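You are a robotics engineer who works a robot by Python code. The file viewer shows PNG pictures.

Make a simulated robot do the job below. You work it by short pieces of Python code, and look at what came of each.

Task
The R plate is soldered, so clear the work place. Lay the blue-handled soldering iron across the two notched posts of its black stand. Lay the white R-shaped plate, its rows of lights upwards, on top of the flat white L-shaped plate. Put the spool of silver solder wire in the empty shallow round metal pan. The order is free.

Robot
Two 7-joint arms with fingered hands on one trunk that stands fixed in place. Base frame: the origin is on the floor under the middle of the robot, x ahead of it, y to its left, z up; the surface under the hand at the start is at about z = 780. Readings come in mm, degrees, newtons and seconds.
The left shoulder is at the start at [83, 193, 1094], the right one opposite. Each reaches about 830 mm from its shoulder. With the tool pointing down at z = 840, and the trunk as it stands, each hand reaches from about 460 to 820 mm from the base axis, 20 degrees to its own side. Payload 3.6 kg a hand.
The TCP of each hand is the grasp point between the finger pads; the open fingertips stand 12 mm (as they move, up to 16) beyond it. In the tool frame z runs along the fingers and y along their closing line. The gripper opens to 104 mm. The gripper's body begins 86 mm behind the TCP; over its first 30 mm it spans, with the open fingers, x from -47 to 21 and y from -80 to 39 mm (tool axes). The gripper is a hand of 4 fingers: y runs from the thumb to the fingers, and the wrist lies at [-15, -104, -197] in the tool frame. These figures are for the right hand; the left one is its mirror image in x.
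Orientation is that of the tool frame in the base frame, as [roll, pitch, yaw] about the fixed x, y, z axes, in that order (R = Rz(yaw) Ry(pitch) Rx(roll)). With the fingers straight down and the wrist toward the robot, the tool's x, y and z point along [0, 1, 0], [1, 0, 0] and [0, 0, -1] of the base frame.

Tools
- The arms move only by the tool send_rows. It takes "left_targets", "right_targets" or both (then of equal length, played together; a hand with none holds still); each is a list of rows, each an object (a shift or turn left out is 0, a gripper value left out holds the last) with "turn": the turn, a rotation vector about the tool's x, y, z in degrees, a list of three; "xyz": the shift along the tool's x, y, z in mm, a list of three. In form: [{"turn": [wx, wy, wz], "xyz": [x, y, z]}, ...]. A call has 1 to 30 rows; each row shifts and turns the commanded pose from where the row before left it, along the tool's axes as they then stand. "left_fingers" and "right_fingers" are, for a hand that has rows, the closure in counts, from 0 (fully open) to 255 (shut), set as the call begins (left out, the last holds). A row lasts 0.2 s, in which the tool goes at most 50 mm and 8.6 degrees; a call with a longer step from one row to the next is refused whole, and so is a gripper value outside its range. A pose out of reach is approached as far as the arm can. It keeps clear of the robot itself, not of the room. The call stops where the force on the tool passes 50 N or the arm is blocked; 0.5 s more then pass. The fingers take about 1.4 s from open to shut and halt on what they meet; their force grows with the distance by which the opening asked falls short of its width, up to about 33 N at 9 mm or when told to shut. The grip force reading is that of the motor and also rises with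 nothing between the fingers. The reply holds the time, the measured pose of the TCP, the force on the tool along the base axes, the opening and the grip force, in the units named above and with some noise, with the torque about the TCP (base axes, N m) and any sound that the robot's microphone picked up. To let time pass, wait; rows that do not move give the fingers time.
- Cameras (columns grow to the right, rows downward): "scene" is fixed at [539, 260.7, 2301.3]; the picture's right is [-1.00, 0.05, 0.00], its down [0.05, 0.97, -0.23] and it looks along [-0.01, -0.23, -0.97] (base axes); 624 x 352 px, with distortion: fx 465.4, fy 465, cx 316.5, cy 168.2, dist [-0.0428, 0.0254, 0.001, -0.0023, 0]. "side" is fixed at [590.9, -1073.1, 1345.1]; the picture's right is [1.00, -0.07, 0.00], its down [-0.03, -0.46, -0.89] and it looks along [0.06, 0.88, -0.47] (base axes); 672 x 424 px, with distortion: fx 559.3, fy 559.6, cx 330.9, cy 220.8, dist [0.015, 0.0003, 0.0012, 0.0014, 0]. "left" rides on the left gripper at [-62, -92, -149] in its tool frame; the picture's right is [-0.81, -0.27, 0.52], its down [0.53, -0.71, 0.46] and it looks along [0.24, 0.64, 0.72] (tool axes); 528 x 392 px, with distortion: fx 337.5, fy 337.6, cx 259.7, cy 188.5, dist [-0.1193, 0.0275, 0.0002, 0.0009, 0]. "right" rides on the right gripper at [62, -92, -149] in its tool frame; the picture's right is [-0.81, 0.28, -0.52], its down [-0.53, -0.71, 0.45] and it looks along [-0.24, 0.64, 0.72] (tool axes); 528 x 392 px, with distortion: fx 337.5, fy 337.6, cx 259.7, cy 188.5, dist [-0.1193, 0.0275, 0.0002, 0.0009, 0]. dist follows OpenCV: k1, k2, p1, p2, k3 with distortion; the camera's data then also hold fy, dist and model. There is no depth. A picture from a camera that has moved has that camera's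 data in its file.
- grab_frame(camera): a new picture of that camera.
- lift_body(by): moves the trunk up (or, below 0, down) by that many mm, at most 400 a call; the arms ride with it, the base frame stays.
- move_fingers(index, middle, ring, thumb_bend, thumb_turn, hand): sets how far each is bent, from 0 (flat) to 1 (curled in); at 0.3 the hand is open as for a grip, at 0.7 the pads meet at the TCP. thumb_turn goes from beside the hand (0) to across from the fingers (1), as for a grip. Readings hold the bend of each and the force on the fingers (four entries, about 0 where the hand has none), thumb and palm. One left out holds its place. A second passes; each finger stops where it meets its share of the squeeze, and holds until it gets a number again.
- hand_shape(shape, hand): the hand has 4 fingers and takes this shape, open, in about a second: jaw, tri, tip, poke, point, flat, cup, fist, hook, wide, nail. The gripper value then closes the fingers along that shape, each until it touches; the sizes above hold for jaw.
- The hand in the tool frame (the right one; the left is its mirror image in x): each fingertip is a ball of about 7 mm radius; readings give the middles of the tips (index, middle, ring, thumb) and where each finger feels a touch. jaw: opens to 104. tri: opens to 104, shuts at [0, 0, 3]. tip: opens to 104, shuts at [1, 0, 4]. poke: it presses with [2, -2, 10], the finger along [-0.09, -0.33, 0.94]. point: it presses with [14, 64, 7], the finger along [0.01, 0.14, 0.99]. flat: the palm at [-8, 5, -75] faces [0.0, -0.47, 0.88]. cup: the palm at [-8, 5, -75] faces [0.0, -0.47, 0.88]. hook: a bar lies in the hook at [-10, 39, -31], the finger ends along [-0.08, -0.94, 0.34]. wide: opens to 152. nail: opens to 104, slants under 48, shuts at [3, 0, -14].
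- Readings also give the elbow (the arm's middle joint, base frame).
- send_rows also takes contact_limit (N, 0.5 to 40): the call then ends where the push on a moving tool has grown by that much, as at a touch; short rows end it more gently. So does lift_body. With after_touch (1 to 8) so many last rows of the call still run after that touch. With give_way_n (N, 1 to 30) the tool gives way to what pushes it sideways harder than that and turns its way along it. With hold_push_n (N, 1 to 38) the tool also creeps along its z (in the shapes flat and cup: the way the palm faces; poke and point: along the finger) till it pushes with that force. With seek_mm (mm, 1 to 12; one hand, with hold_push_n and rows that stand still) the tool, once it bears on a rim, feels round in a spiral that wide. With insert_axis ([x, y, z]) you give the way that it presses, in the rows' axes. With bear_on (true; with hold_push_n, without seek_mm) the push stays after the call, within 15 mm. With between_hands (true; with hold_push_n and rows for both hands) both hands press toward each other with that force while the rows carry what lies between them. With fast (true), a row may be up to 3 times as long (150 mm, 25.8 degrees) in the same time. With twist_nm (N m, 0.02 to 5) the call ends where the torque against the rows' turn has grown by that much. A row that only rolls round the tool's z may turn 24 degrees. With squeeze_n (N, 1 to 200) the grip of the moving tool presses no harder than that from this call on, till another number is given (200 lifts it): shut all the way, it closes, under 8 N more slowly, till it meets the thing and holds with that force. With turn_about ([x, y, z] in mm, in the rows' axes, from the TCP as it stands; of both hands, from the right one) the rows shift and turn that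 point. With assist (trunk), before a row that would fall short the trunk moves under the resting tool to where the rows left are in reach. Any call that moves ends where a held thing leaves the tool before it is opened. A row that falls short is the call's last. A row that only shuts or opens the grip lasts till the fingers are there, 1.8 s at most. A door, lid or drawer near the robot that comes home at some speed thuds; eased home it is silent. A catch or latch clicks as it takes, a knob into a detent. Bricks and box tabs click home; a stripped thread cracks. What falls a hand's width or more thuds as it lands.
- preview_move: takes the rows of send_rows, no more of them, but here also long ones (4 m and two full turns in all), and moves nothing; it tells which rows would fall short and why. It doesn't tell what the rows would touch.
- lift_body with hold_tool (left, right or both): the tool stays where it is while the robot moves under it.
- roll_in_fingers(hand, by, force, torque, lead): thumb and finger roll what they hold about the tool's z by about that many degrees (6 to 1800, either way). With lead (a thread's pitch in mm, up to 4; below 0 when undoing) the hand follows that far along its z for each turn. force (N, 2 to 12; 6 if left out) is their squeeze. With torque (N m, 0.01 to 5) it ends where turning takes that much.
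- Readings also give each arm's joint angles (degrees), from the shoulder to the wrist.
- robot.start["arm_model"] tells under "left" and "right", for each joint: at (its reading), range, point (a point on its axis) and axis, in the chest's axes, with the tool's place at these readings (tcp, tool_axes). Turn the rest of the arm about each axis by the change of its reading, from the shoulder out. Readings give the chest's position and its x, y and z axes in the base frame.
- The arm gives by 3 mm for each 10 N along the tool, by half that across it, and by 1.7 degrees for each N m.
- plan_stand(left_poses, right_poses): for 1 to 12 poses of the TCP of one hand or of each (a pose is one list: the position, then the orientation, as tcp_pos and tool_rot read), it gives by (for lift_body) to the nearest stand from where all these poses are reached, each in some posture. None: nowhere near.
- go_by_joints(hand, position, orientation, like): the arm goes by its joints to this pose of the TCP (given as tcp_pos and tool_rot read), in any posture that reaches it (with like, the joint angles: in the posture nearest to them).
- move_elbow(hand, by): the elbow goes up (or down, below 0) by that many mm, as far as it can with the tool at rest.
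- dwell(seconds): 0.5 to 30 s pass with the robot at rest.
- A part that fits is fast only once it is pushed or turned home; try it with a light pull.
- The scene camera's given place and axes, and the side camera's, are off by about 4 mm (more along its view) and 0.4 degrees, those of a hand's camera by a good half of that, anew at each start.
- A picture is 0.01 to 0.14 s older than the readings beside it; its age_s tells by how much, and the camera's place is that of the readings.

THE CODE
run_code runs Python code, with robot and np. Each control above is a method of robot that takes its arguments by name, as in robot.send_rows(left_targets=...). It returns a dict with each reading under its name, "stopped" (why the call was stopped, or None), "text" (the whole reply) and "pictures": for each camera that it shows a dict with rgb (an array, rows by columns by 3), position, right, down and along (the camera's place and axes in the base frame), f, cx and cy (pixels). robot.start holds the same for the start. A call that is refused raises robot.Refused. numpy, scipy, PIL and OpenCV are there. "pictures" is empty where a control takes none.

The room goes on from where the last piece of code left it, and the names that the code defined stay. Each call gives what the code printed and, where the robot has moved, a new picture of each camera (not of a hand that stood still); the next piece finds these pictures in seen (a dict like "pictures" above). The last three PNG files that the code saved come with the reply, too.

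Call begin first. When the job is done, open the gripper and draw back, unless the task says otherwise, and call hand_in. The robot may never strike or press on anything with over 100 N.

Request:
begin()

```text
The code runs in /workdir/runs/start0.
time: 0.0
left_tcp_pos: [467.6, 110.9, 1105.1]
left_tool_rot: [180.0, 0.1, 90.0]
left_ft_force: [0.0, 0.4, 0.0]
left_ft_torque: [0.0, 0.0, -0.01]
left_opening: 103.8
left_grip_force: 0.0
left_shape: jaw
left_bend: [0.3, 0.3, 0.3, 0.3, 0.97]
left_finger forces: [0.0, 0.0, 0.0, 0.1, 0.0, 0.0]
left_fingertips: [[-5.5, 57.3, 3.2], [10.7, 59.3, 4.1], [27.3, 60.7, 0.3], [-0.3, -58.8, 2.1]]
left_joint angles: [130.7, 38.4, -55.3, 118.9, 76.4, -113.7, 70.7]
left_elbow: [339.2, 369.6, 1145.0]
right_tcp_pos: [437.9, -294.7, 999.7]
right_tool_rot: [179.8, 0.0, 90.0]
right_ft_force: [-0.2, -0.8, 0.0]
right_ft_torque: [-0.02, 0.0, 0.03]
right_opening: 103.9
right_grip_force: 0.1
right_shape: jaw
right_bend: [0.3, 0.3, 0.3, 0.3, 0.97]
right_finger forces: [0.0, 0.0, 0.0, 0.1, 0.0, 0.1]
right_fingertips: [[6.2, 58.0, 3.1], [-10.6, 59.3, 3.8], [-27.9, 59.2, -0.9], [0.2, -59.1, 1.9]]
right_joint angles: [73.2, 71.6, -9.3, 132.9, 72.4, -98.2, 43.6]
right_elbow: [174.6, -488.0, 1035.1]
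trunk travel left (down, up): [-325.0, 211.0]
chest position: [66.7, 0.7, 1105.2]
chest axes: [[0.8388, -0.0002, -0.5444], [0.0002, 1.0, 0.0], [0.5444, -0.0001, 0.8388]]
at 0 s; pictures: scene, right, left, side
```

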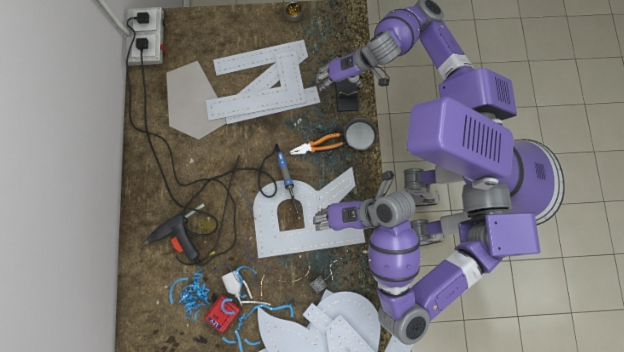

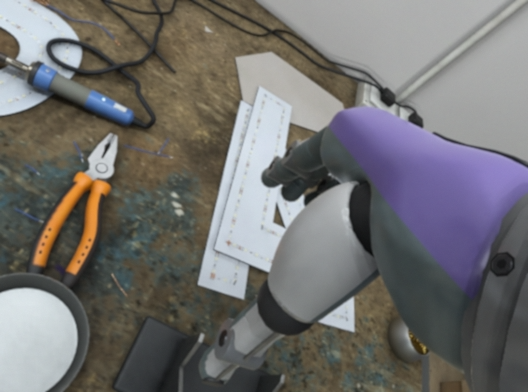

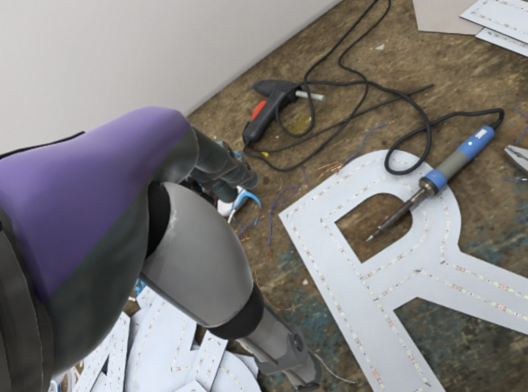

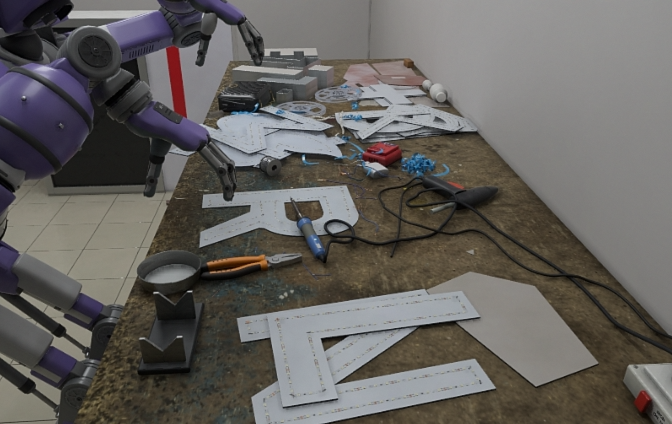

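```python
import cv2, numpy as np
from PIL import Image
from scipy.spatial.transform import Rotation as Rot
P=robot.start['pictures']
print(robot.start.keys())
for k,v in P.items():
    print(k,{a:(b if a!='rgb' else b.shape) for a,b in v.items()})
print(robot.start['arm_model'])
def crop(pic,x0,y0,x1,y1,s,name,grid=True,step=20):
    im=pic['rgb'][y0:y1,x0:x1]
    im=cv2.resize(im,None,fx=s,fy=s,interpolation=cv2.INTER_CUBIC).copy()
    if grid:
        for x in range((x0//step+1)*step,x1,step):
            X=int((x-x0+0.5)*s); cv2.line(im,(X,0),(X,8),(255,255,0),1); cv2.putText(im,str(x),(X-12,20),cv2.FONT_HERSHEY_SIMPLEX,0.4,(255,255,0),1)
        for y in range((y0//step+1)*step,y1,step):
            Y=int((y-y0+0.5)*s); cv2.line(im,(0,Y),(8,Y),(255,255,0),1); cv2.putText(im,str(y),(10,Y+4),cv2.FONT_HERSHEY_SIMPLEX,0.4,(255,255,0),1)
    Image.fromarray(im).save(name)
    return im
crop(P['scene'],140,0,420,352,4,'a.png')
crop(P['side'],120,130,420,424,4,'b.png')
crop(P['left'],250,80,528,392,4,'c.png')
```

```text
dict_keys(['stopped', 'text', 'time', 'left_tcp_pos', 'left_tool_rot', 'left_ft_force', 'left_ft_torque', 'left_opening', 'left_grip_force', 'left_shape', 'left_bend', 'left_finger forces', 'left_fingertips', 'left_joint angles', 'left_elbow', 'right_tcp_pos', 'right_tool_rot', 'right_ft_force', 'right_ft_torque', 'right_opening', 'right_grip_force', 'right_shape', 'right_bend', 'right_finger forces', 'right_fingertips', 'right_joint angles', 'right_elbow', 'trunk travel left (down, up)', 'chest position', 'chest axes', 'pictures', 'arm_model'])
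scene {'position': array([ 539. ,  260.7, 2301.3]), 'right': array([-0.9985,  0.0546,  0.    ]), 'down': array([ 0.0532,  0.9713, -0.2318]), 'along': array([-0.0127, -0.2315, -0.9728]), 'f': 465.4, 'cx': 316.5, 'cy': 168.2, 'fy': 465.0, 'dist': array([-0.0428,  0.0254,  0.001 , -0.0023,  0.    ]), 'model': 'radial', 'age_s': 0.106, 'rgb': (352, 624, 3)}
right {'position': array([ 344.6, -231.8, 1147.5]), 'right': array([ 0.274 , -0.8109,  0.5171]), 'down': array([-0.7132, -0.532 , -0.4564]), 'along': array([ 0.6452, -0.2438, -0.7241]), 'f': 337.5, 'cx': 259.7, 'cy': 188.5, 'fy': 337.6, 'dist': array([-0.1193,  0.0275,  0.0002,  0.0009,  0.    ]), 'model': 'radial', 'age_s': 0.09, 'rgb': (392, 528, 3)}
left {'position': array([ 376.5,   49.7, 1255.3]), 'right': array([-0.2735, -0.811 , -0.5172]), 'down': array([-0.7156,  0.5307, -0.454 ]), 'along': array([ 0.6426,  0.246 , -0.7255]), 'f': 337.5, 'cx': 259.7, 'cy': 188.5, 'fy': 337.6, 'dist': array([-0.1193,  0.0275,  0.0002,  0.0009,  0.    ]), 'model': 'radial', 'age_s': 0.093, 'rgb': (392, 528, 3)}
side {'position': array([  590.9, -1073.1,  1345.1]), 'right': array([ 0.9978, -0.066 ,  0.    ]), 'down': array([-0.0307, -0.464 , -0.8853]), 'along': array([ 0.0584,  0.8834, -0.465 ]), 'f': 559.3, 'cx': 330.9, 'cy': 220.8, 'fy': 559.6, 'dist': array([0.015 , 0.0003, 0.0012, 0.0014, 0.    ]), 'model': 'radial', 'age_s': 0.1, 'rgb': (424, 672, 3)}
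{'left': {'at': [130.69, 38.44, -55.26, 118.91, 76.37, -113.71, 70.68], 'range': [[-66.0, 170.0], [-23.0, 147.0], [-147.0, 147.0], [2.0, 144.0], [-164.0, 164.0], [-115.0, 115.0], [-172.0, 172.0]], 'point': [[20.0, 124.6, 0.0], [20.0, 192.6, 0.0], [75.6, 250.8, 47.8], [205.8, 367.8, 181.7], [195.9, 295.0, 244.4], [142.4, 125.8, 327.3], [194.1, 125.8, 308.4]], 'axis': [[0.0, -1.0, 0.0], [-0.652, 0.0, 0.7582], [-0.5939, -0.6217, -0.5107], [0.8044, -0.4464, -0.392], [0.2733, 0.864, -0.4229], [-0.323, -0.3316, -0.8864], [-0.9395, -0.0005, 0.3426]], 'slides': [False, False, False, False, False, False, False], 'tcp': [337.4, 110.8, 218.6], 'tool_axes': [[-0.0008, 1.0, -0.0007], [0.839, 0.001, 0.5441], [0.5441, -0.0002, -0.839]]}, 'right': {'at': [73.18, 71.58, -9.32, 132.93, 72.4, -98.17, 43.65], 'range': [[-66.0, 170.0], [-23.0, 147.0], [-147.0, 147.0], [2.0, 144.0], [-164.0, 164.0], [-115.0, 115.0], [-172.0, 172.0]], 'point': [[20.0, -124.6, 0.0], [20.0, -192.6, 0.0], [48.3, -281.4, -8.6], [127.0, -487.1, -2.3], [152.3, -443.4, 80.1], [173.9, -309.5, 221.4], [225.6, -309.5, 202.6]], 'axis': [[0.0, -1.0, 0.0], [-0.2894, 0.0, -0.9572], [0.3025, -0.9488, -0.0914], [-0.8493, -0.3118, 0.4259], [0.1107, 0.6837, 0.7213], [0.2351, -0.7232, 0.6494], [0.9401, -0.0005, -0.3409]], 'slides': [False, False, False, False, False, False, False], 'tcp': [369.1, -294.6, 113.1], 'tool_axes': [[0.0003, 1.0, -0.0007], [0.838, 0.0002, 0.5456], [0.5456, -0.0008, -0.838]]}}
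at 0 s; pictures: a.png, b.png, c.png
```

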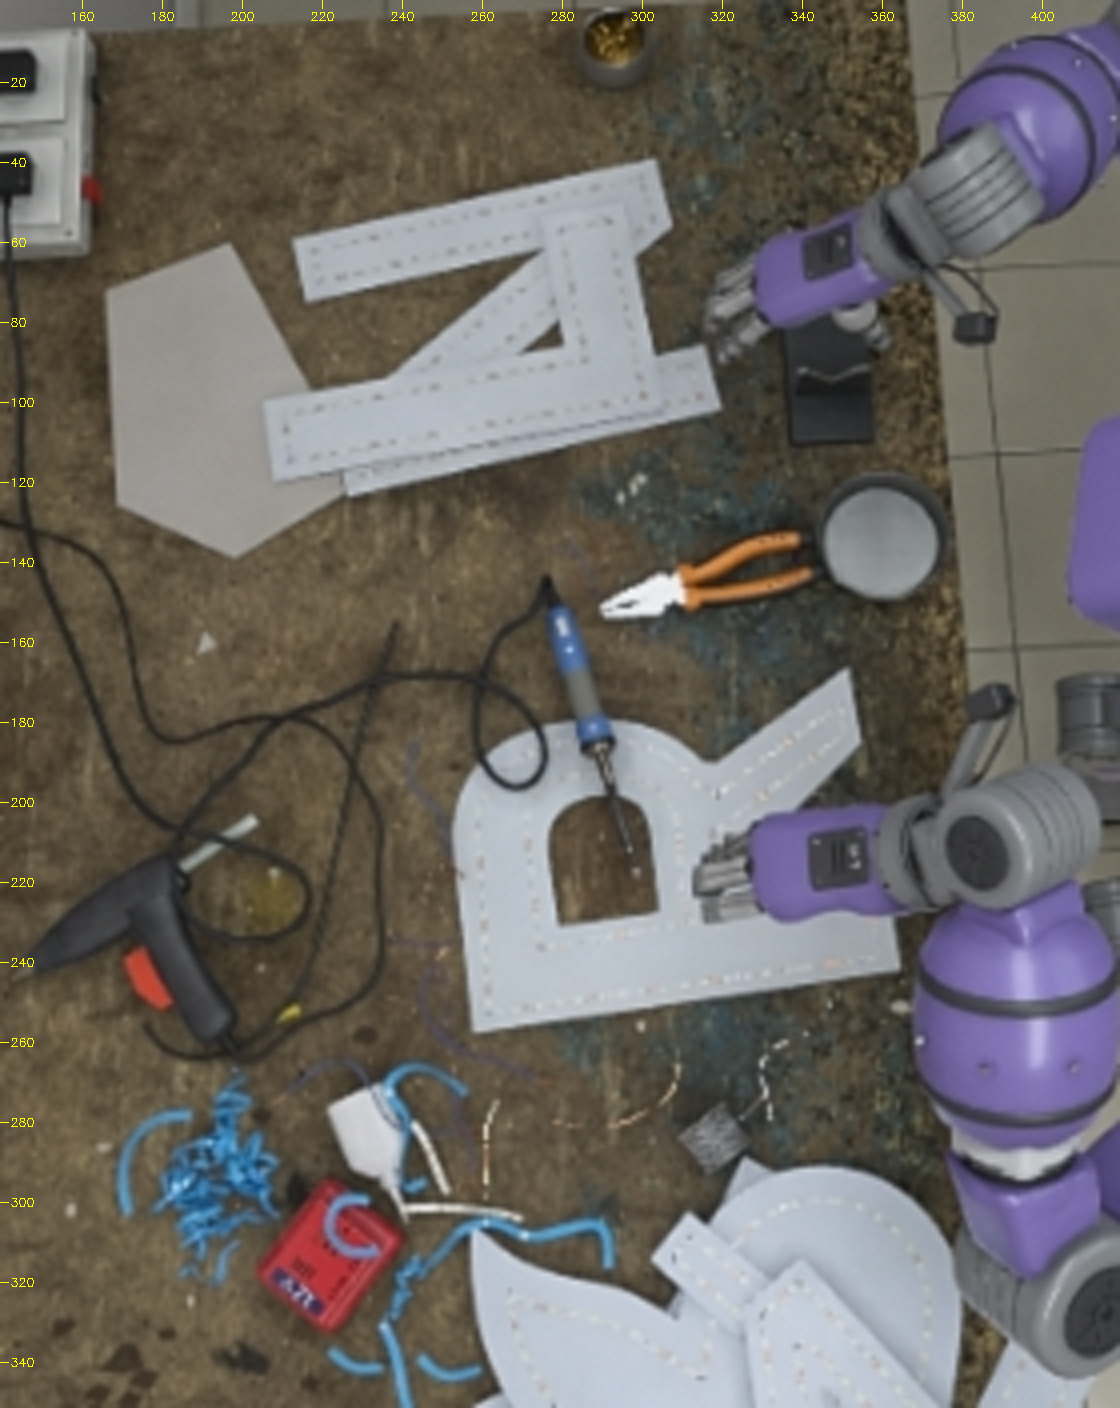

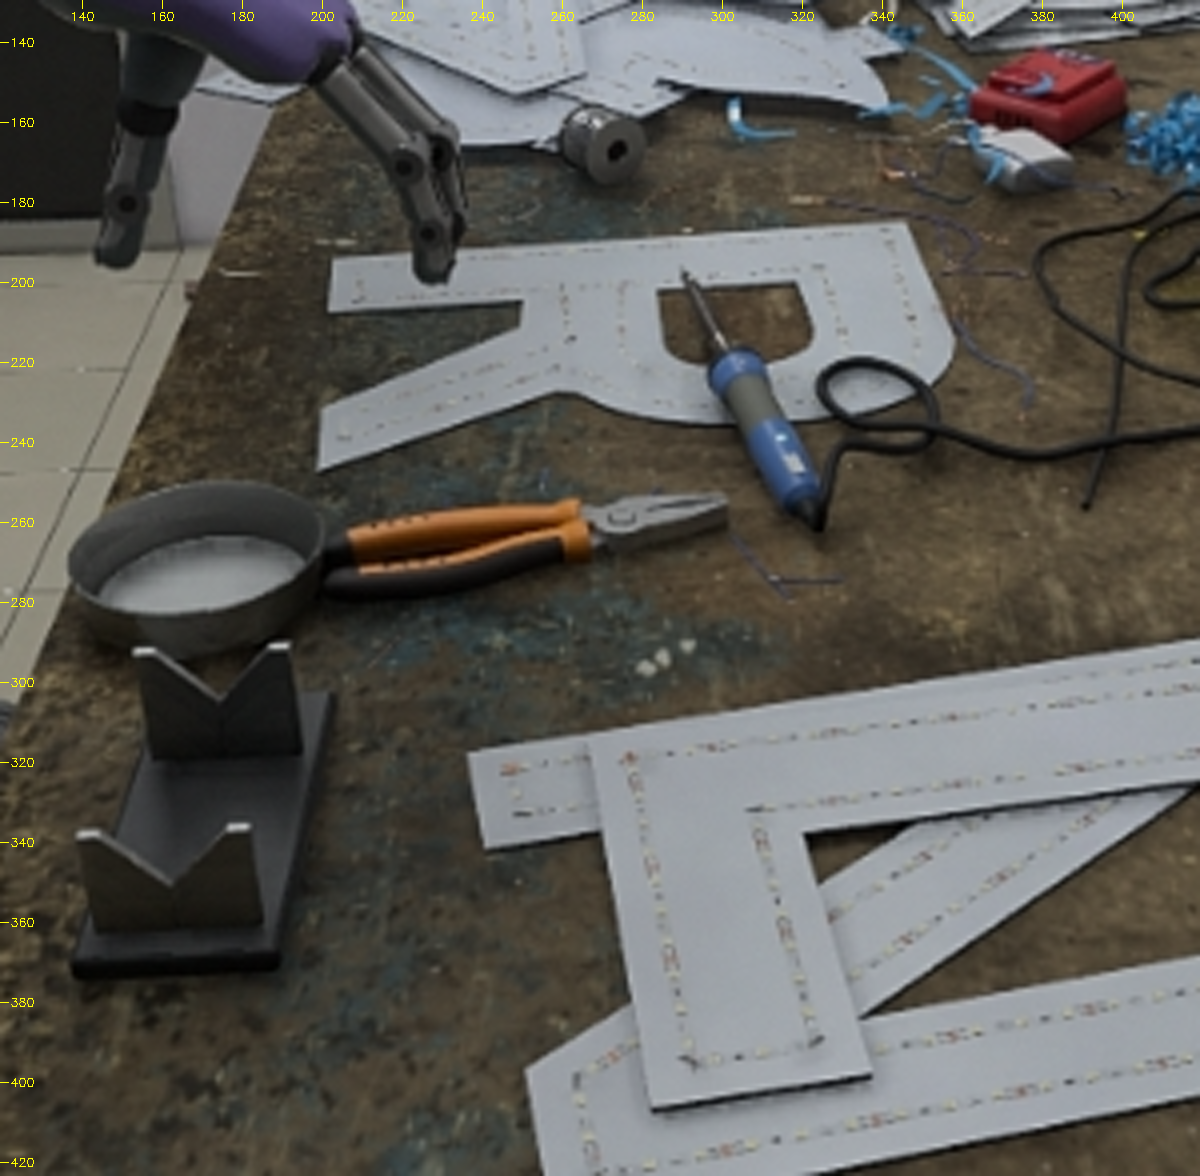

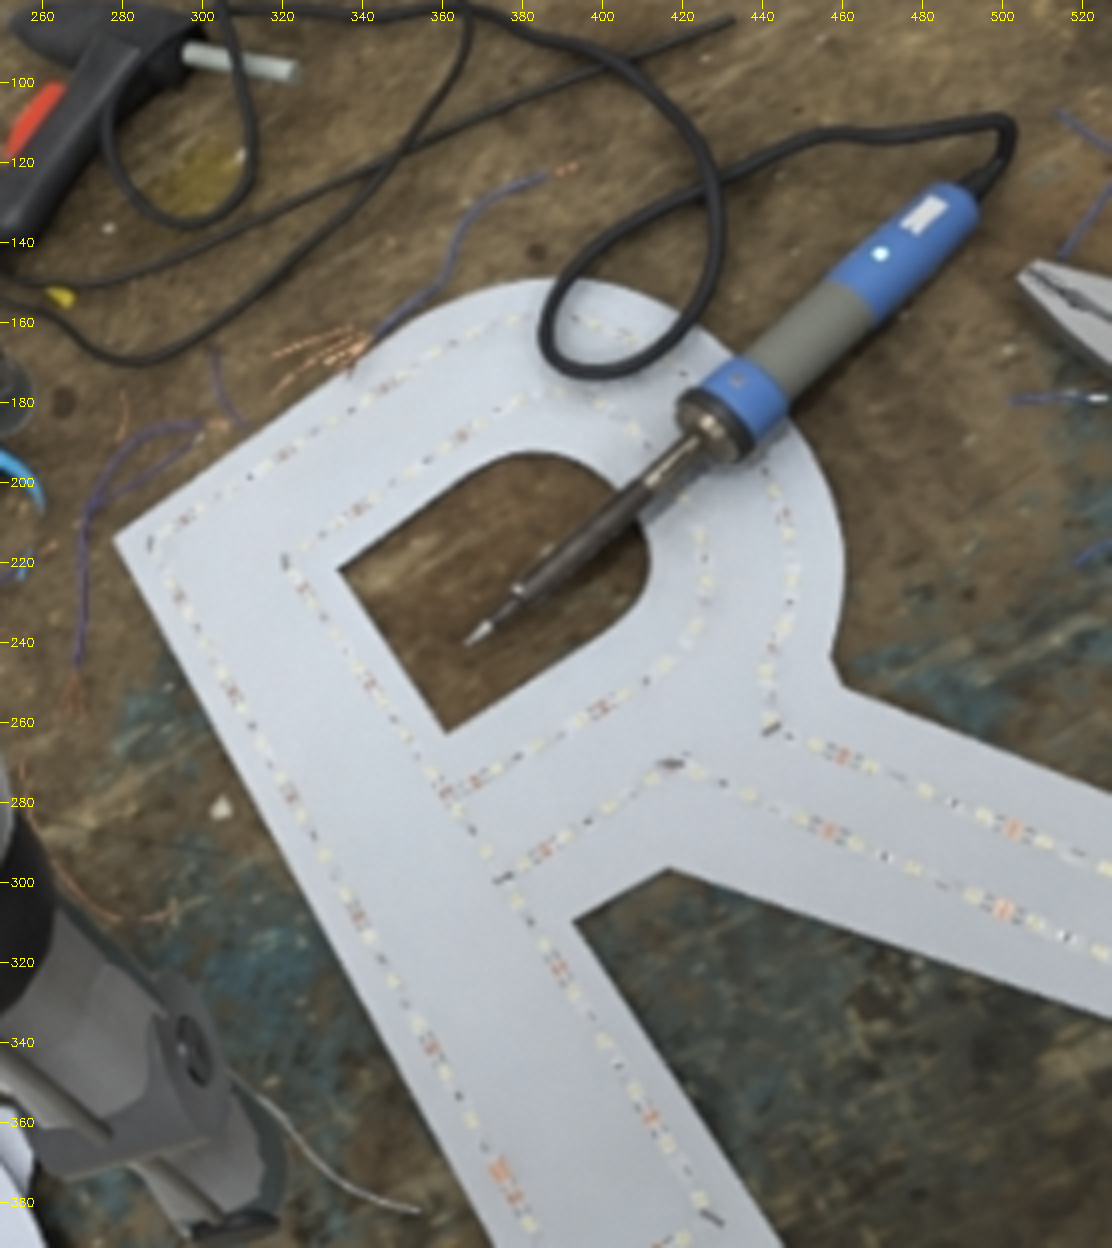

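```python
np.set_printoptions(precision=1,suppress=True,linewidth=150)
def Kof(p): return np.array([[p['f'],0,p['cx']],[0,p.get('fy',p['f']),p['cy']],[0,0,1.]])
def Rc(p):
    M=np.array([p['right'],p['down'],p['along']],float).T
    u,s,vt=np.linalg.svd(M); return u@vt
def ray(p,u,v):
    n=cv2.undistortPointsIter(np.array([[[u,v]]],float),Kof(p),np.array(p['dist'],float),None,None,(cv2.TERM_CRITERIA_COUNT|cv2.TERM_CRITERIA_EPS,50,1e-9))[0,0]
    d=Rc(p)@np.array([n[0],n[1],1.]); return np.array(p['position'],float),d/np.linalg.norm(d)
def onz(p,u,v,z):
    o,d=ray(p,u,v); return o+d*(z-o[2])/d[2]
def proj(p,X):
    X=np.atleast_2d(np.array(X,float)); c=(X-p['position'])@Rc(p)
    return cv2.projectPoints(c,np.zeros(3),np.zeros(3),Kof(p),np.array(p['dist'],float))[0][:,0]
def tri(*obs):
    A=np.zeros((3,3));b=np.zeros(3);rs=[]
    for p,u,v in obs:
        o,d=ray(p,u,v);M=np.eye(3)-np.outer(d,d);A+=M;b+=M@o;rs.append((o,M))
    X=np.linalg.solve(A,b); return X,np.array([np.linalg.norm(M@(X-o)) for o,M in rs])
S,D,L,R=P['scene'],P['side'],P['left'],P['right']
def s(x,y): return (S,140+x/4-0.5,y/4-0.5)
def d(x,y): return (D,120+x/4-0.5,130+y/4-0.5)
def l(x,y): return (L,250+x/4-0.5,80+y/4-0.5)
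print('R top-left',tri(s(474,1032),d(906,222),l(113,540)))
print('R hole corner1',tri(s(559,925),d(797,281),l(338,570)))
print('R hole corner2',tri(s(659,910),d(657,289),l(446,735)))
print('R foot',tri(s(899,968),d(332,259)))
print('R leg',tri(s(849,668),d(317,471)),tri(s(861,741),d(322,408)))
print('iron tip',tri(s(637,874),d(683,268),l(466,644)))
print('iron end',tri(s(557,607),d(803,503),l(962,195)))
print('iron collar',tri(s(598,745),d(730,358),l(712,428)))
print('L corners',tri(s(545,208),d(651,1108)),tri(s(624,203),d(870,1075)) , tri(s(663,412),d(588,742)), tri(s(565,345),d(804,833)))
print('N corners',tri(s(720,408),d(468,753)),tri(s(704,346),d(485,849)))
print('spool',tri(s(714,1138),d(603,145)))
print('pan',tri(s(882,535),d(197,547)))
print('notch far',tri(s(832,378),d(218,702)))
for nm,pt in dict(a=(135,652),b=(290,645),c=(77,833),e=(250,825),n1=(218,702),n2=(170,884)).items():
    print(nm,[onz(*d(*pt),z) for z in (810,825,840)])
crop(P['right'],0,0,528,392,2,'a.png')
crop(P['side'],220,250,620,424,3,'b.png')
```

```text
R top-left (array([717.4, 188.8, 783.1]), array([7.3, 6.6, 6.5]))
R hole corner1 (array([646.5, 107. , 783.4]), array([7.2, 6.6, 6.4]))
R hole corner2 (array([565. ,  99.5, 784.1]), array([7.2, 6.5, 6.8]))
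R foot (array([372. , 150.7, 782.5]), array([6.1, 6.1]))
R leg (array([ 396.7, -100.6,  783. ]), array([4., 4.])) (array([390.9, -37.5, 784.2]), array([4.4, 4.4]))
iron tip (array([580.7,  74. , 809.1]), array([8.5, 6.4, 8.2]))
iron end (array([ 638.7, -158.1,  791.5]), array([7. , 7.9, 7. ]))
iron collar (array([606.3, -34.9, 806.2]), array([8.6, 7.4, 6.4]))
L corners (array([ 601.6, -534.4,  794.1]), array([38.8, 38.8])) (array([ 602.2, -532.8,  798.1]), array([32.3, 32.3])) (array([ 540.2, -335.5,  788.3]), array([5.2, 5.2])) (array([ 623.5, -401. ,  791. ]), array([4.1, 4.1]))
N corners (array([ 491.3, -337.4,  786.6]), array([4.5, 4.5])) (array([ 502.2, -396.3,  785.8]), array([4.2, 4.2]))
spool (array([529.2, 276.5, 800.5]), array([5.8, 5.8]))
pan (array([ 362.3, -208.3,  808.1]), array([4.6, 4.6]))
notch far (array([ 396.8, -345.6,  822.3]), array([3.3, 3.3]))
a [array([ 348.2, -291. ,  810. ]), array([ 355., -313.,  825.]), array([ 361.8, -334.9,  840. ])]
b [array([ 411.3, -290.3,  810. ]), array([ 416.4, -312.3,  825. ]), array([ 421.4, -334.2,  840. ])]
c [array([ 351.7, -406.3,  810. ]), array([ 358.4, -425. ,  825. ]), array([ 365.1, -443.7,  840. ])]
e [array([ 414.3, -406.1,  810. ]), array([ 419.3, -424.8,  825. ]), array([ 424.2, -443.5,  840. ])]
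n1 [array([ 388.7, -328.4,  810. ]), array([ 394.4, -349.3,  825. ]), array([ 400. , -370.1,  840. ])]
n2 [array([ 391.4, -437. ,  810. ]), array([ 397. , -454.9,  825. ]), array([ 402.6, -472.7,  840. ])]
at 0 s; pictures: a.png, b.png
```

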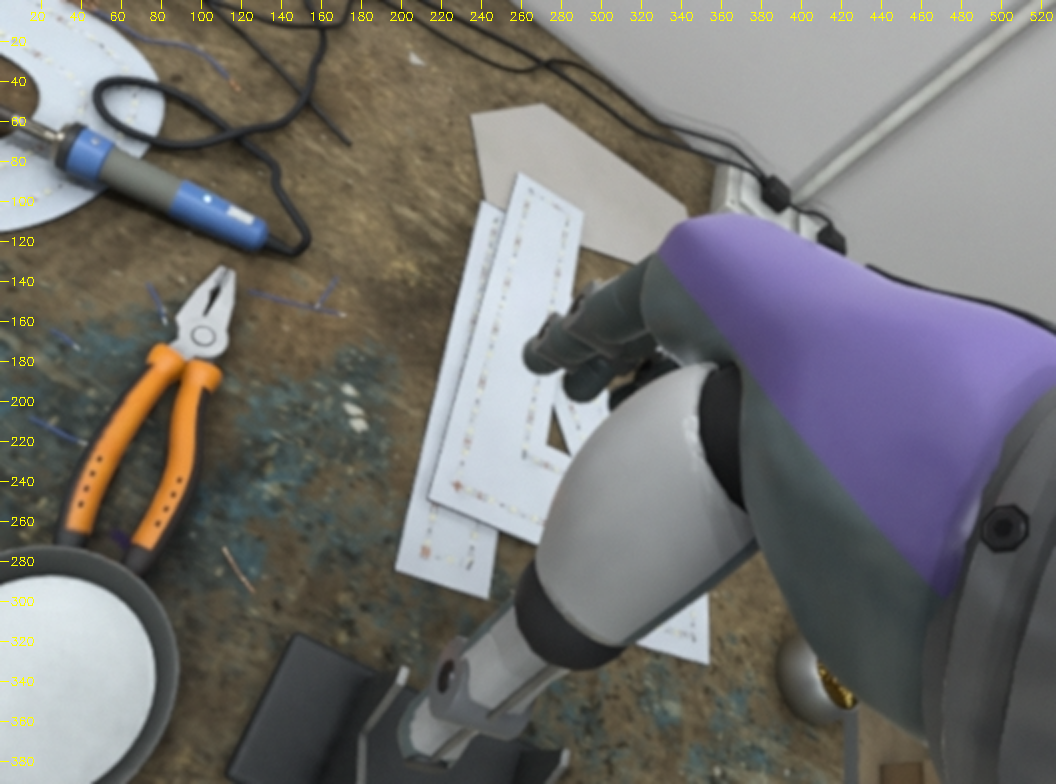

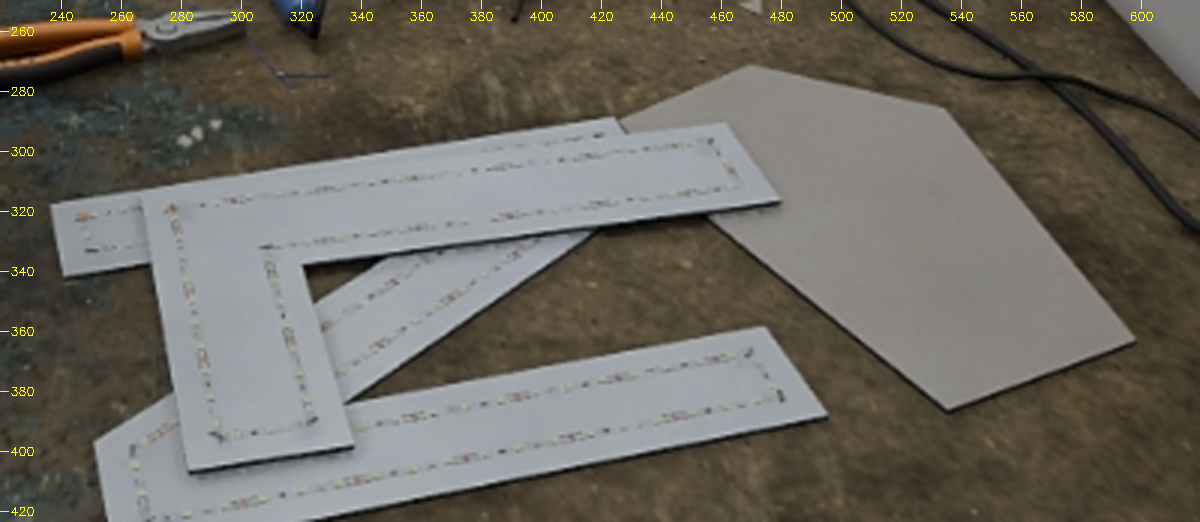

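```python
def ortho(p,x0,x1,y0,y1,z,res=1.0,grid=False):
    # picture: up = +x, right = -y (as the robot sees it)
    xs=np.arange(x1,x0,-res); ys=np.arange(y1,y0,-res)
    X,Y=np.meshgrid(xs,ys,indexing='ij')
    W=np.stack([X,Y,np.full_like(X,z,dtype=float)],-1).reshape(-1,3).astype(float)
    c=(W-p['position'])@Rc(p)
    zz=np.maximum(c[:,2],1e-3); a=c[:,0]/zz; b=c[:,1]/zz; r2=a*a+b*b
    k1,k2,p1,p2,k3=p['dist']
    f=1+k1*r2+k2*r2*r2
    u=(a*f+2*p1*a*b+p2*(r2+2*a*a))*p['f']+p['cx']; v=(b*f+p1*(r2+2*b*b)+2*p2*a*b)*p['fy']+p['cy']
    bad=(c[:,2]<1)|(r2>1.6); u[bad]=-10; v[bad]=-10
    im=cv2.remap(np.ascontiguousarray(p['rgb']),u.reshape(X.shape).astype(np.float32),v.reshape(X.shape).astype(np.float32),cv2.INTER_CUBIC)
    if grid:
        g=grid if grid is not True else 50
        for x in range(int(np.ceil(x0/g))*g,int(x1),g):
            r=int(round((x1-x)/res)); cv2.putText(im,str(x),(2,r+4),cv2.FONT_HERSHEY_SIMPLEX,0.4,(255,255,0),1)
            for y in range(int(np.ceil(y0/g))*g,int(y1),g):
                cc=int(round((y1-y)/res)); cv2.drawMarker(im,(cc,r),(255,0,0),cv2.MARKER_CROSS,5,1)
        for y in range(int(np.ceil(y0/g))*g,int(y1),g):
            cc=int(round((y1-y)/res)); cv2.putText(im,str(y),(cc-14,12),cv2.FONT_HERSHEY_SIMPLEX,0.4,(255,255,0),1)
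    return im
def sv(im,n): Image.fromarray(im).save(n)
sv(ortho(S,280,1180,-750,450,783,1,True),'a.png')
sv(ortho(D,280,1180,-750,450,783,1,True),'b.png')
sv(ortho(L,280,1180,-750,450,783,1,True),'c.png')
last=dict(robot.start)
def RM(rpy): return Rot.from_euler('xyz',rpy,degrees=True).as_matrix()
def RPY(M): return Rot.from_matrix(M).as_euler('xyz',degrees=True)
def pose(h): return np.array(last[h+'_tcp_pos'],float),RM(last[h+'_tool_rot'])
def upd(r):
    for k,v in r.items(): last[k]=v
    return r
def show(r,h):
    print('t',r.get('time'),'stop',r['stopped'],'|',h,r[h+'_tcp_pos'],r[h+'_tool_rot'],'F',r[h+'_ft_force'],'T',r[h+'_ft_torque'],'open',r[h+'_opening'],'grip',r[h+'_grip_force'],'ff',r.get(h+'_finger forces'))
    for k in r:
        if 'sound' in k or 'hear' in k: print(k,r[k])
def mkrows(p0,R0,p1,R1,step=30,ang=6,n=None):
    rv=Rot.from_matrix(R0.T@R1).as_rotvec(degrees=True)
    if n is None: n=max(1,int(np.ceil(np.linalg.norm(p1-p0)/step)),int(np.ceil(np.linalg.norm(rv)/ang)))
    rows=[];Rk=R0
    for i in range(n):
        rows.append({'xyz':[float(a) for a in Rk.T@((p1-p0)/n)],'turn':[float(a) for a in rv/n]})
        Rk=Rk@Rot.from_rotvec(rv/n,degrees=True).as_matrix()
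    return rows
def path(h,wps,step=30,ang=6):
    p0,R0=pose(h);rows=[]
    for p1,R1 in wps:
        p1=p0 if p1 is None else np.array(p1,float); R1=R0 if R1 is None else R1
        rows+=mkrows(p0,R0,p1,R1,step,ang);p0,R0=p1,R1
    return rows
def go(h,p1=None,R1=None,step=30,ang=6,wps=None,fingers=None,quiet=False,**kw):
    rows=path(h,wps if wps is not None else [(p1,R1)],step,ang)
    for i in range(0,len(rows),30):
        a={h+'_targets':rows[i:i+30]}
        if fingers is not None: a[h+'_fingers']=fingers
        r=upd(robot.send_rows(**a,**kw))
        if r['stopped']: break
    if not quiet: show(r,h)
    return r
def prev(h,p1=None,R1=None,wps=None):
    rows=path(h,wps if wps is not None else [(p1,R1)],100,25)
    r=robot.preview_move(**{h+'_targets':rows}); print(r['text']); return r
def Rz(a): return Rot.from_euler('z',a,degrees=True).as_matrix()
def Ry(a): return Rot.from_euler('y',a,degrees=True).as_matrix()
def Rx(a): return Rot.from_euler('x',a,degrees=True).as_matrix()
DOWN=RM([180,0,90])
def down(a): return Rz(a)@DOWN
print(DOWN)
```

```text
[[ 0.  1.  0.]
 [ 1. -0. -0.]
 [ 0.  0. -1.]]
at 0 s; pictures: a.png, b.png, c.png
```

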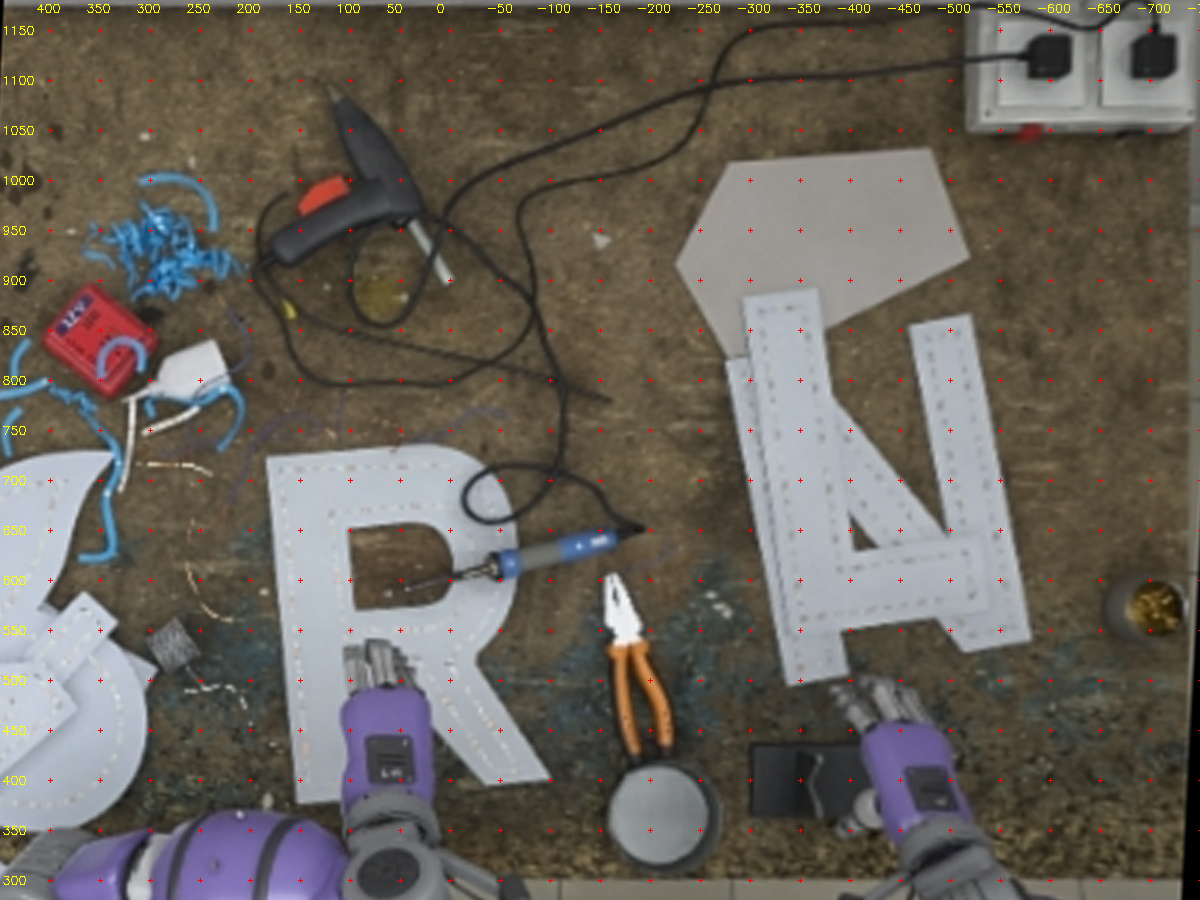

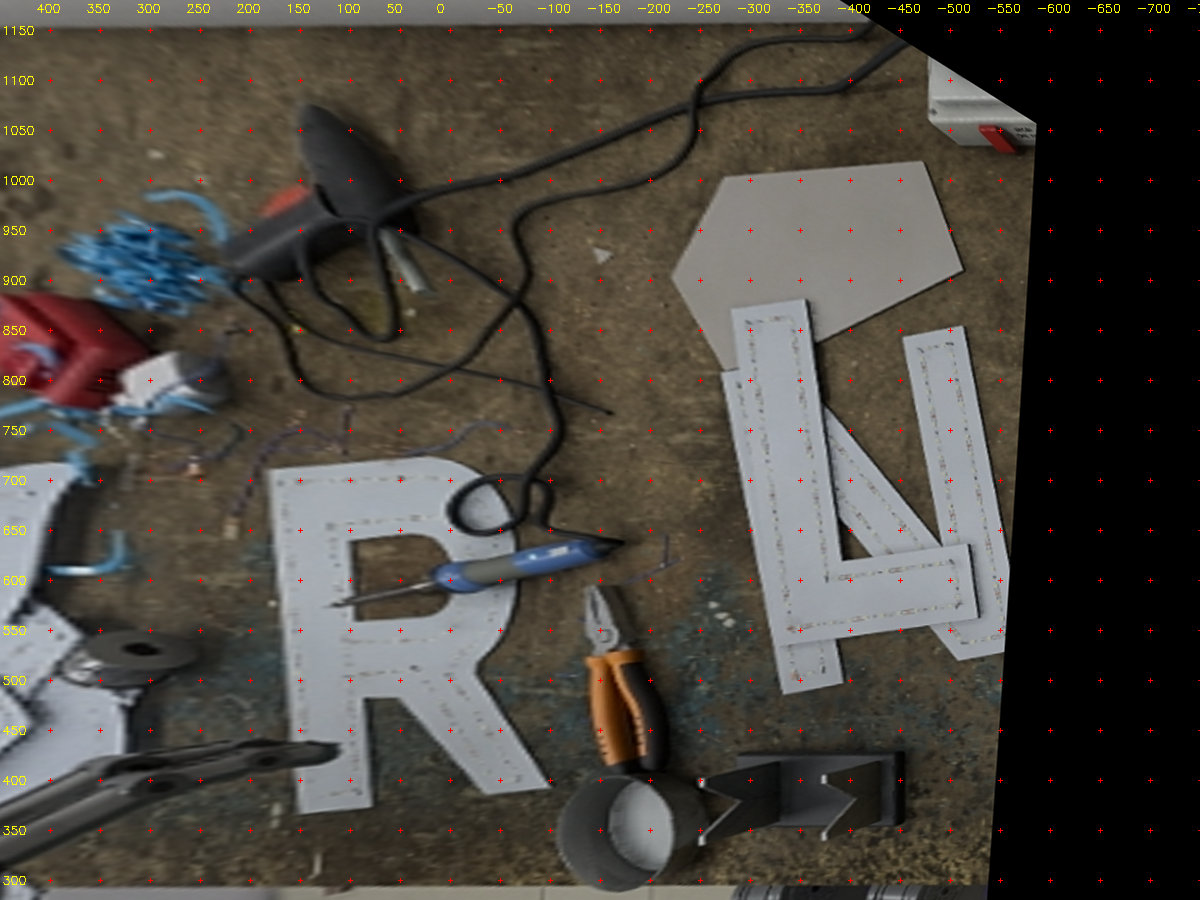

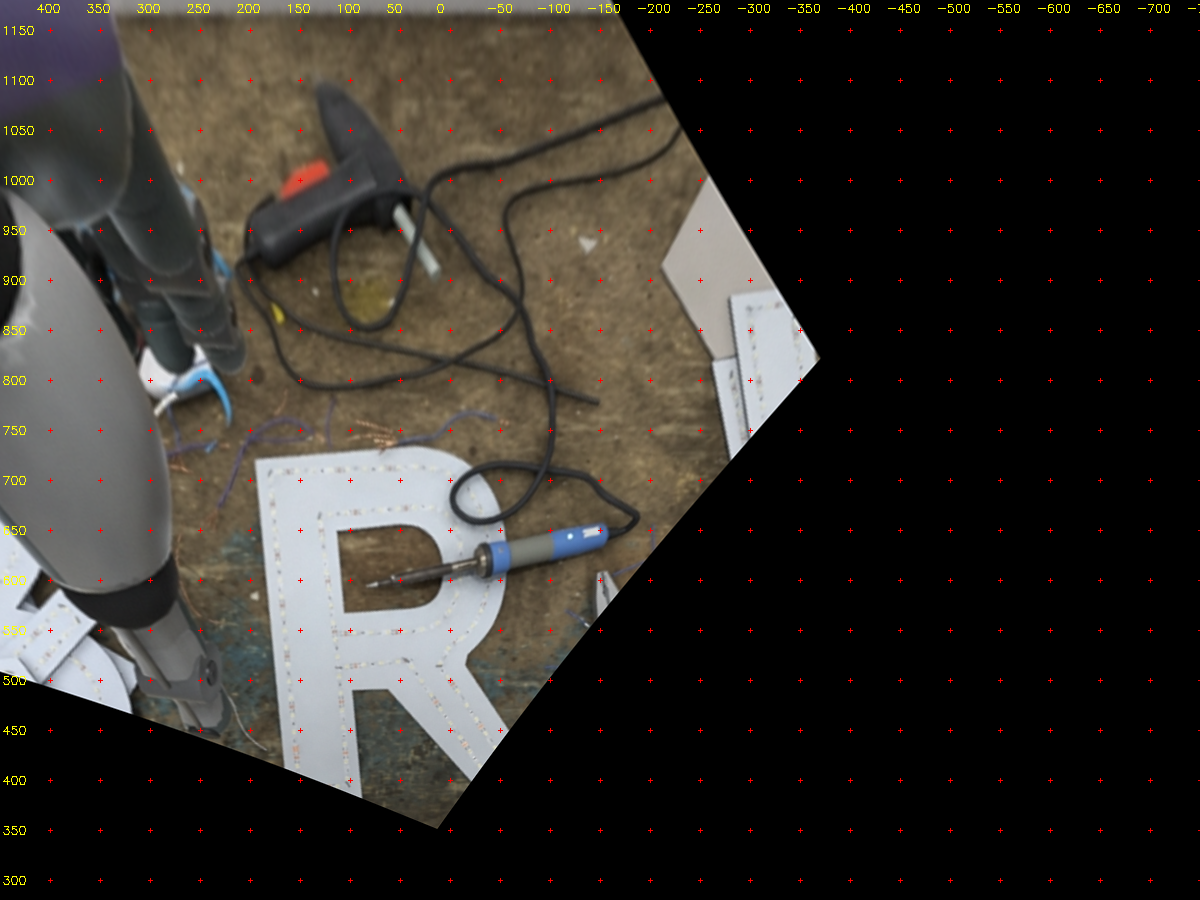

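```python
prev('right',wps=[([470,-450,1000],down(0)),([470,-450,930],down(0)),([640,-400,950],down(10)),([620,-130,930],down(10))])
prev('left',wps=[([520,330,1050],down(0)),([520,330,920],down(0)),([520,130,920],down(-20))])
def ps(h,p,Rm):
    r=robot.plan_stand(**{h+'_poses':[list(map(float,p))+list(map(float,RPY(Rm)))]}); return r['text']
for a in (-30,0,30,60,90): print('R stand',a,ps('right',[393,-400,840],down(a)))
for a in (-120,-90,-60,-30,0): print('L pan',a,ps('left',[360,-208,805],down(a)))
for a in (-30,0,10,30): print('R Lplate',a,ps('right',[700,-410,800],down(a)))
```

```text
every row is in reach
right fingertips at the last pose, as now bent (base frame): [[675.0, -114.0, 925.0], [679.0, -131.0, 924.0], [682.0, -147.0, 928.0], [561.0, -140.0, 927.0]]
every row is in reach
left fingertips at the last pose, as now bent (base frame): [[573.0, 105.0, 917.0], [580.0, 120.0, 916.0], [586.0, 136.0, 920.0], [465.0, 150.0, 918.0]]
R stand -30 by: 0.0
R stand 0 by: 0.0
R stand 30 by: 0.0
R stand 60 by: 0.0
R stand 90 by: 0.0
L pan -120 by: 0.0
L pan -90 by: 0.0
L pan -60 by: 0.0
L pan -30 by: 0.0
L pan 0 by: 0.0
R Lplate -30 by: -200.0
R Lplate 0 by: -200.0
R Lplate 10 by: -200.0
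R Lplate 30 by: -200.0
at 0 s; pictures: scene, side
```

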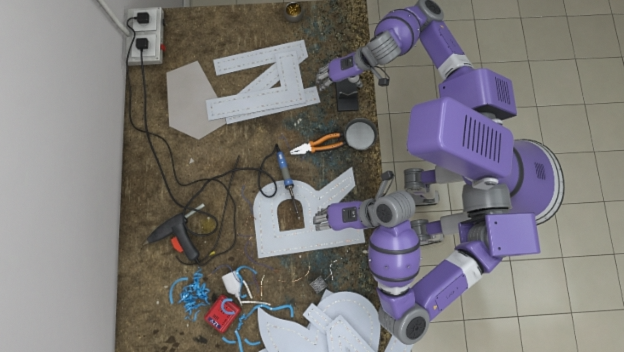

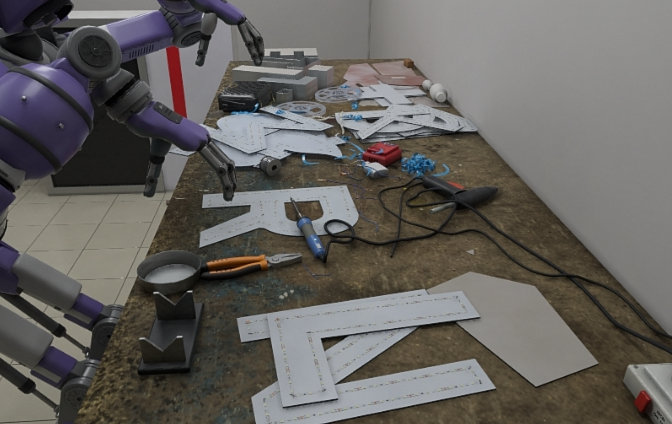

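```python
views={'left':[P['left']],'right':[P['right']],'scene':[P['scene']],'side':[P['side']]}
vp={'left':[(np.array(robot.start['left_tcp_pos']),RM(robot.start['left_tool_rot']))],'right':[(np.array(robot.start['right_tcp_pos']),RM(robot.start['right_tool_rot']))]}
def grab(c):
    r=robot.grab_frame(camera=c); return r['pictures'][c]
def snap(h):
    r=upd(robot.dwell(seconds=0.5)); p=grab(h); views[h].append(p); vp[h].append(pose(h)); return p
r=go('right',[400,-500,1000],down(0)); print(r['text']); print(r['pictures'].keys())
p=snap('right')
go('right',[400,-500,920],down(0)); p=snap('right'); crop(p,0,0,528,392,2,'a.png')
go('left',[500,380,1050],down(0)); snap('left')
go('left',[500,380,910],down(0)); p=snap('left'); crop(p,0,0,528,392,2,'b.png')
```

```text
t 1.9 stop None | right [400.0, -499.5, 998.3] [179.8, -0.1, 90.1] F [0.0, 0.2, 0.2] T [-0.02, 0.04, 0.0] open 103.5 grip 0.1 ff [0.0, 0.0, 0.0, 0.0, 0.0, 0.0]
time: 1.9
left_tcp_pos: [467.6, 111.0, 1105.0]
left_tool_rot: [180.0, 0.1, 90.0]
left_ft_force: [-0.1, -0.4, -0.4]
left_ft_torque: [0.01, 0.01, 0.0]
left_opening: 103.8
left_grip_force: 0.1
left_shape: jaw
left_bend: [0.3, 0.3, 0.3, 0.3, 0.97]
left_finger forces: [0.1, 0.0, 0.0, 0.1, 0.0, 0.0]
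left_fingertips: [[-5.5, 57.3, 3.2], [10.7, 59.3, 4.1], [27.3, 60.7, 0.3], [-0.3, -58.8, 2.1]]
left_joint angles: [130.9, 38.4, -55.2, 118.8, 76.5, -113.8, 70.6]
left_elbow: [339.2, 369.6, 1145.0]
right_tcp_pos: [400.0, -499.5, 998.3]
right_tool_rot: [179.8, -0.1, 90.1]
right_ft_force: [0.0, 0.2, 0.2]
right_ft_torque: [-0.02, 0.04, 0.0]
right_opening: 103.5
right_grip_force: 0.1
right_shape: jaw
right_bend: [0.3, 0.3, 0.3, 0.3, 0.97]
right_finger forces: [0.0, 0.0, 0.0, 0.0, 0.0, 0.0]
right_fingertips: [[6.2, 58.0, 3.1], [-10.6, 59.3, 3.8], [-27.9, 59.2, -0.9], [0.2, -59.1, 1.9]]
right_joint angles: [32.2, 65.7, 47.5, 108.1, 73.9, -102.0, -0.2]
right_elbow: [97.8, -484.6, 981.5]
right joints allow a turn about the tool's z of: [200.0, -150.0]
trunk travel left (down, up): [-325.0, 211.0]
chest position: [65.6, 0.3, 1104.1]
chest axes: [[0.8383, 0.0, -0.5453], [0.0, 1.0, -0.0001], [0.5453, 0.0, 0.8383]]
dict_keys([])
t 3.4 stop None | right [399.1, -499.3, 921.3] [-179.6, 0.1, 90.0] F [0.8, -0.6, -0.9] T [0.0, -0.01, 0.02] open 103.5 grip 0.0 ff [0.1, 0.0, 0.0, 0.1, 0.1, 0.0]
t 6.4 stop None | left [500.7, 380.0, 1049.5] [180.0, 0.2, 90.0] F [0.0, 0.1, 1.4] T [-0.02, -0.01, -0.02] open 103.8 grip 0.1 ff [0.0, 0.1, 0.1, 0.0, 0.0, 0.1]
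t 8.2 stop None | left [499.3, 380.8, 909.0] [180.0, 0.1, 90.0] F [0.0, -0.6, 0.8] T [0.02, -0.02, 0.04] open 103.8 grip 0.1 ff [0.1, 0.0, 0.0, 0.1, 0.0, 0.0]
at 9 s; pictures: scene, right, left, side, a.png, b.png
```

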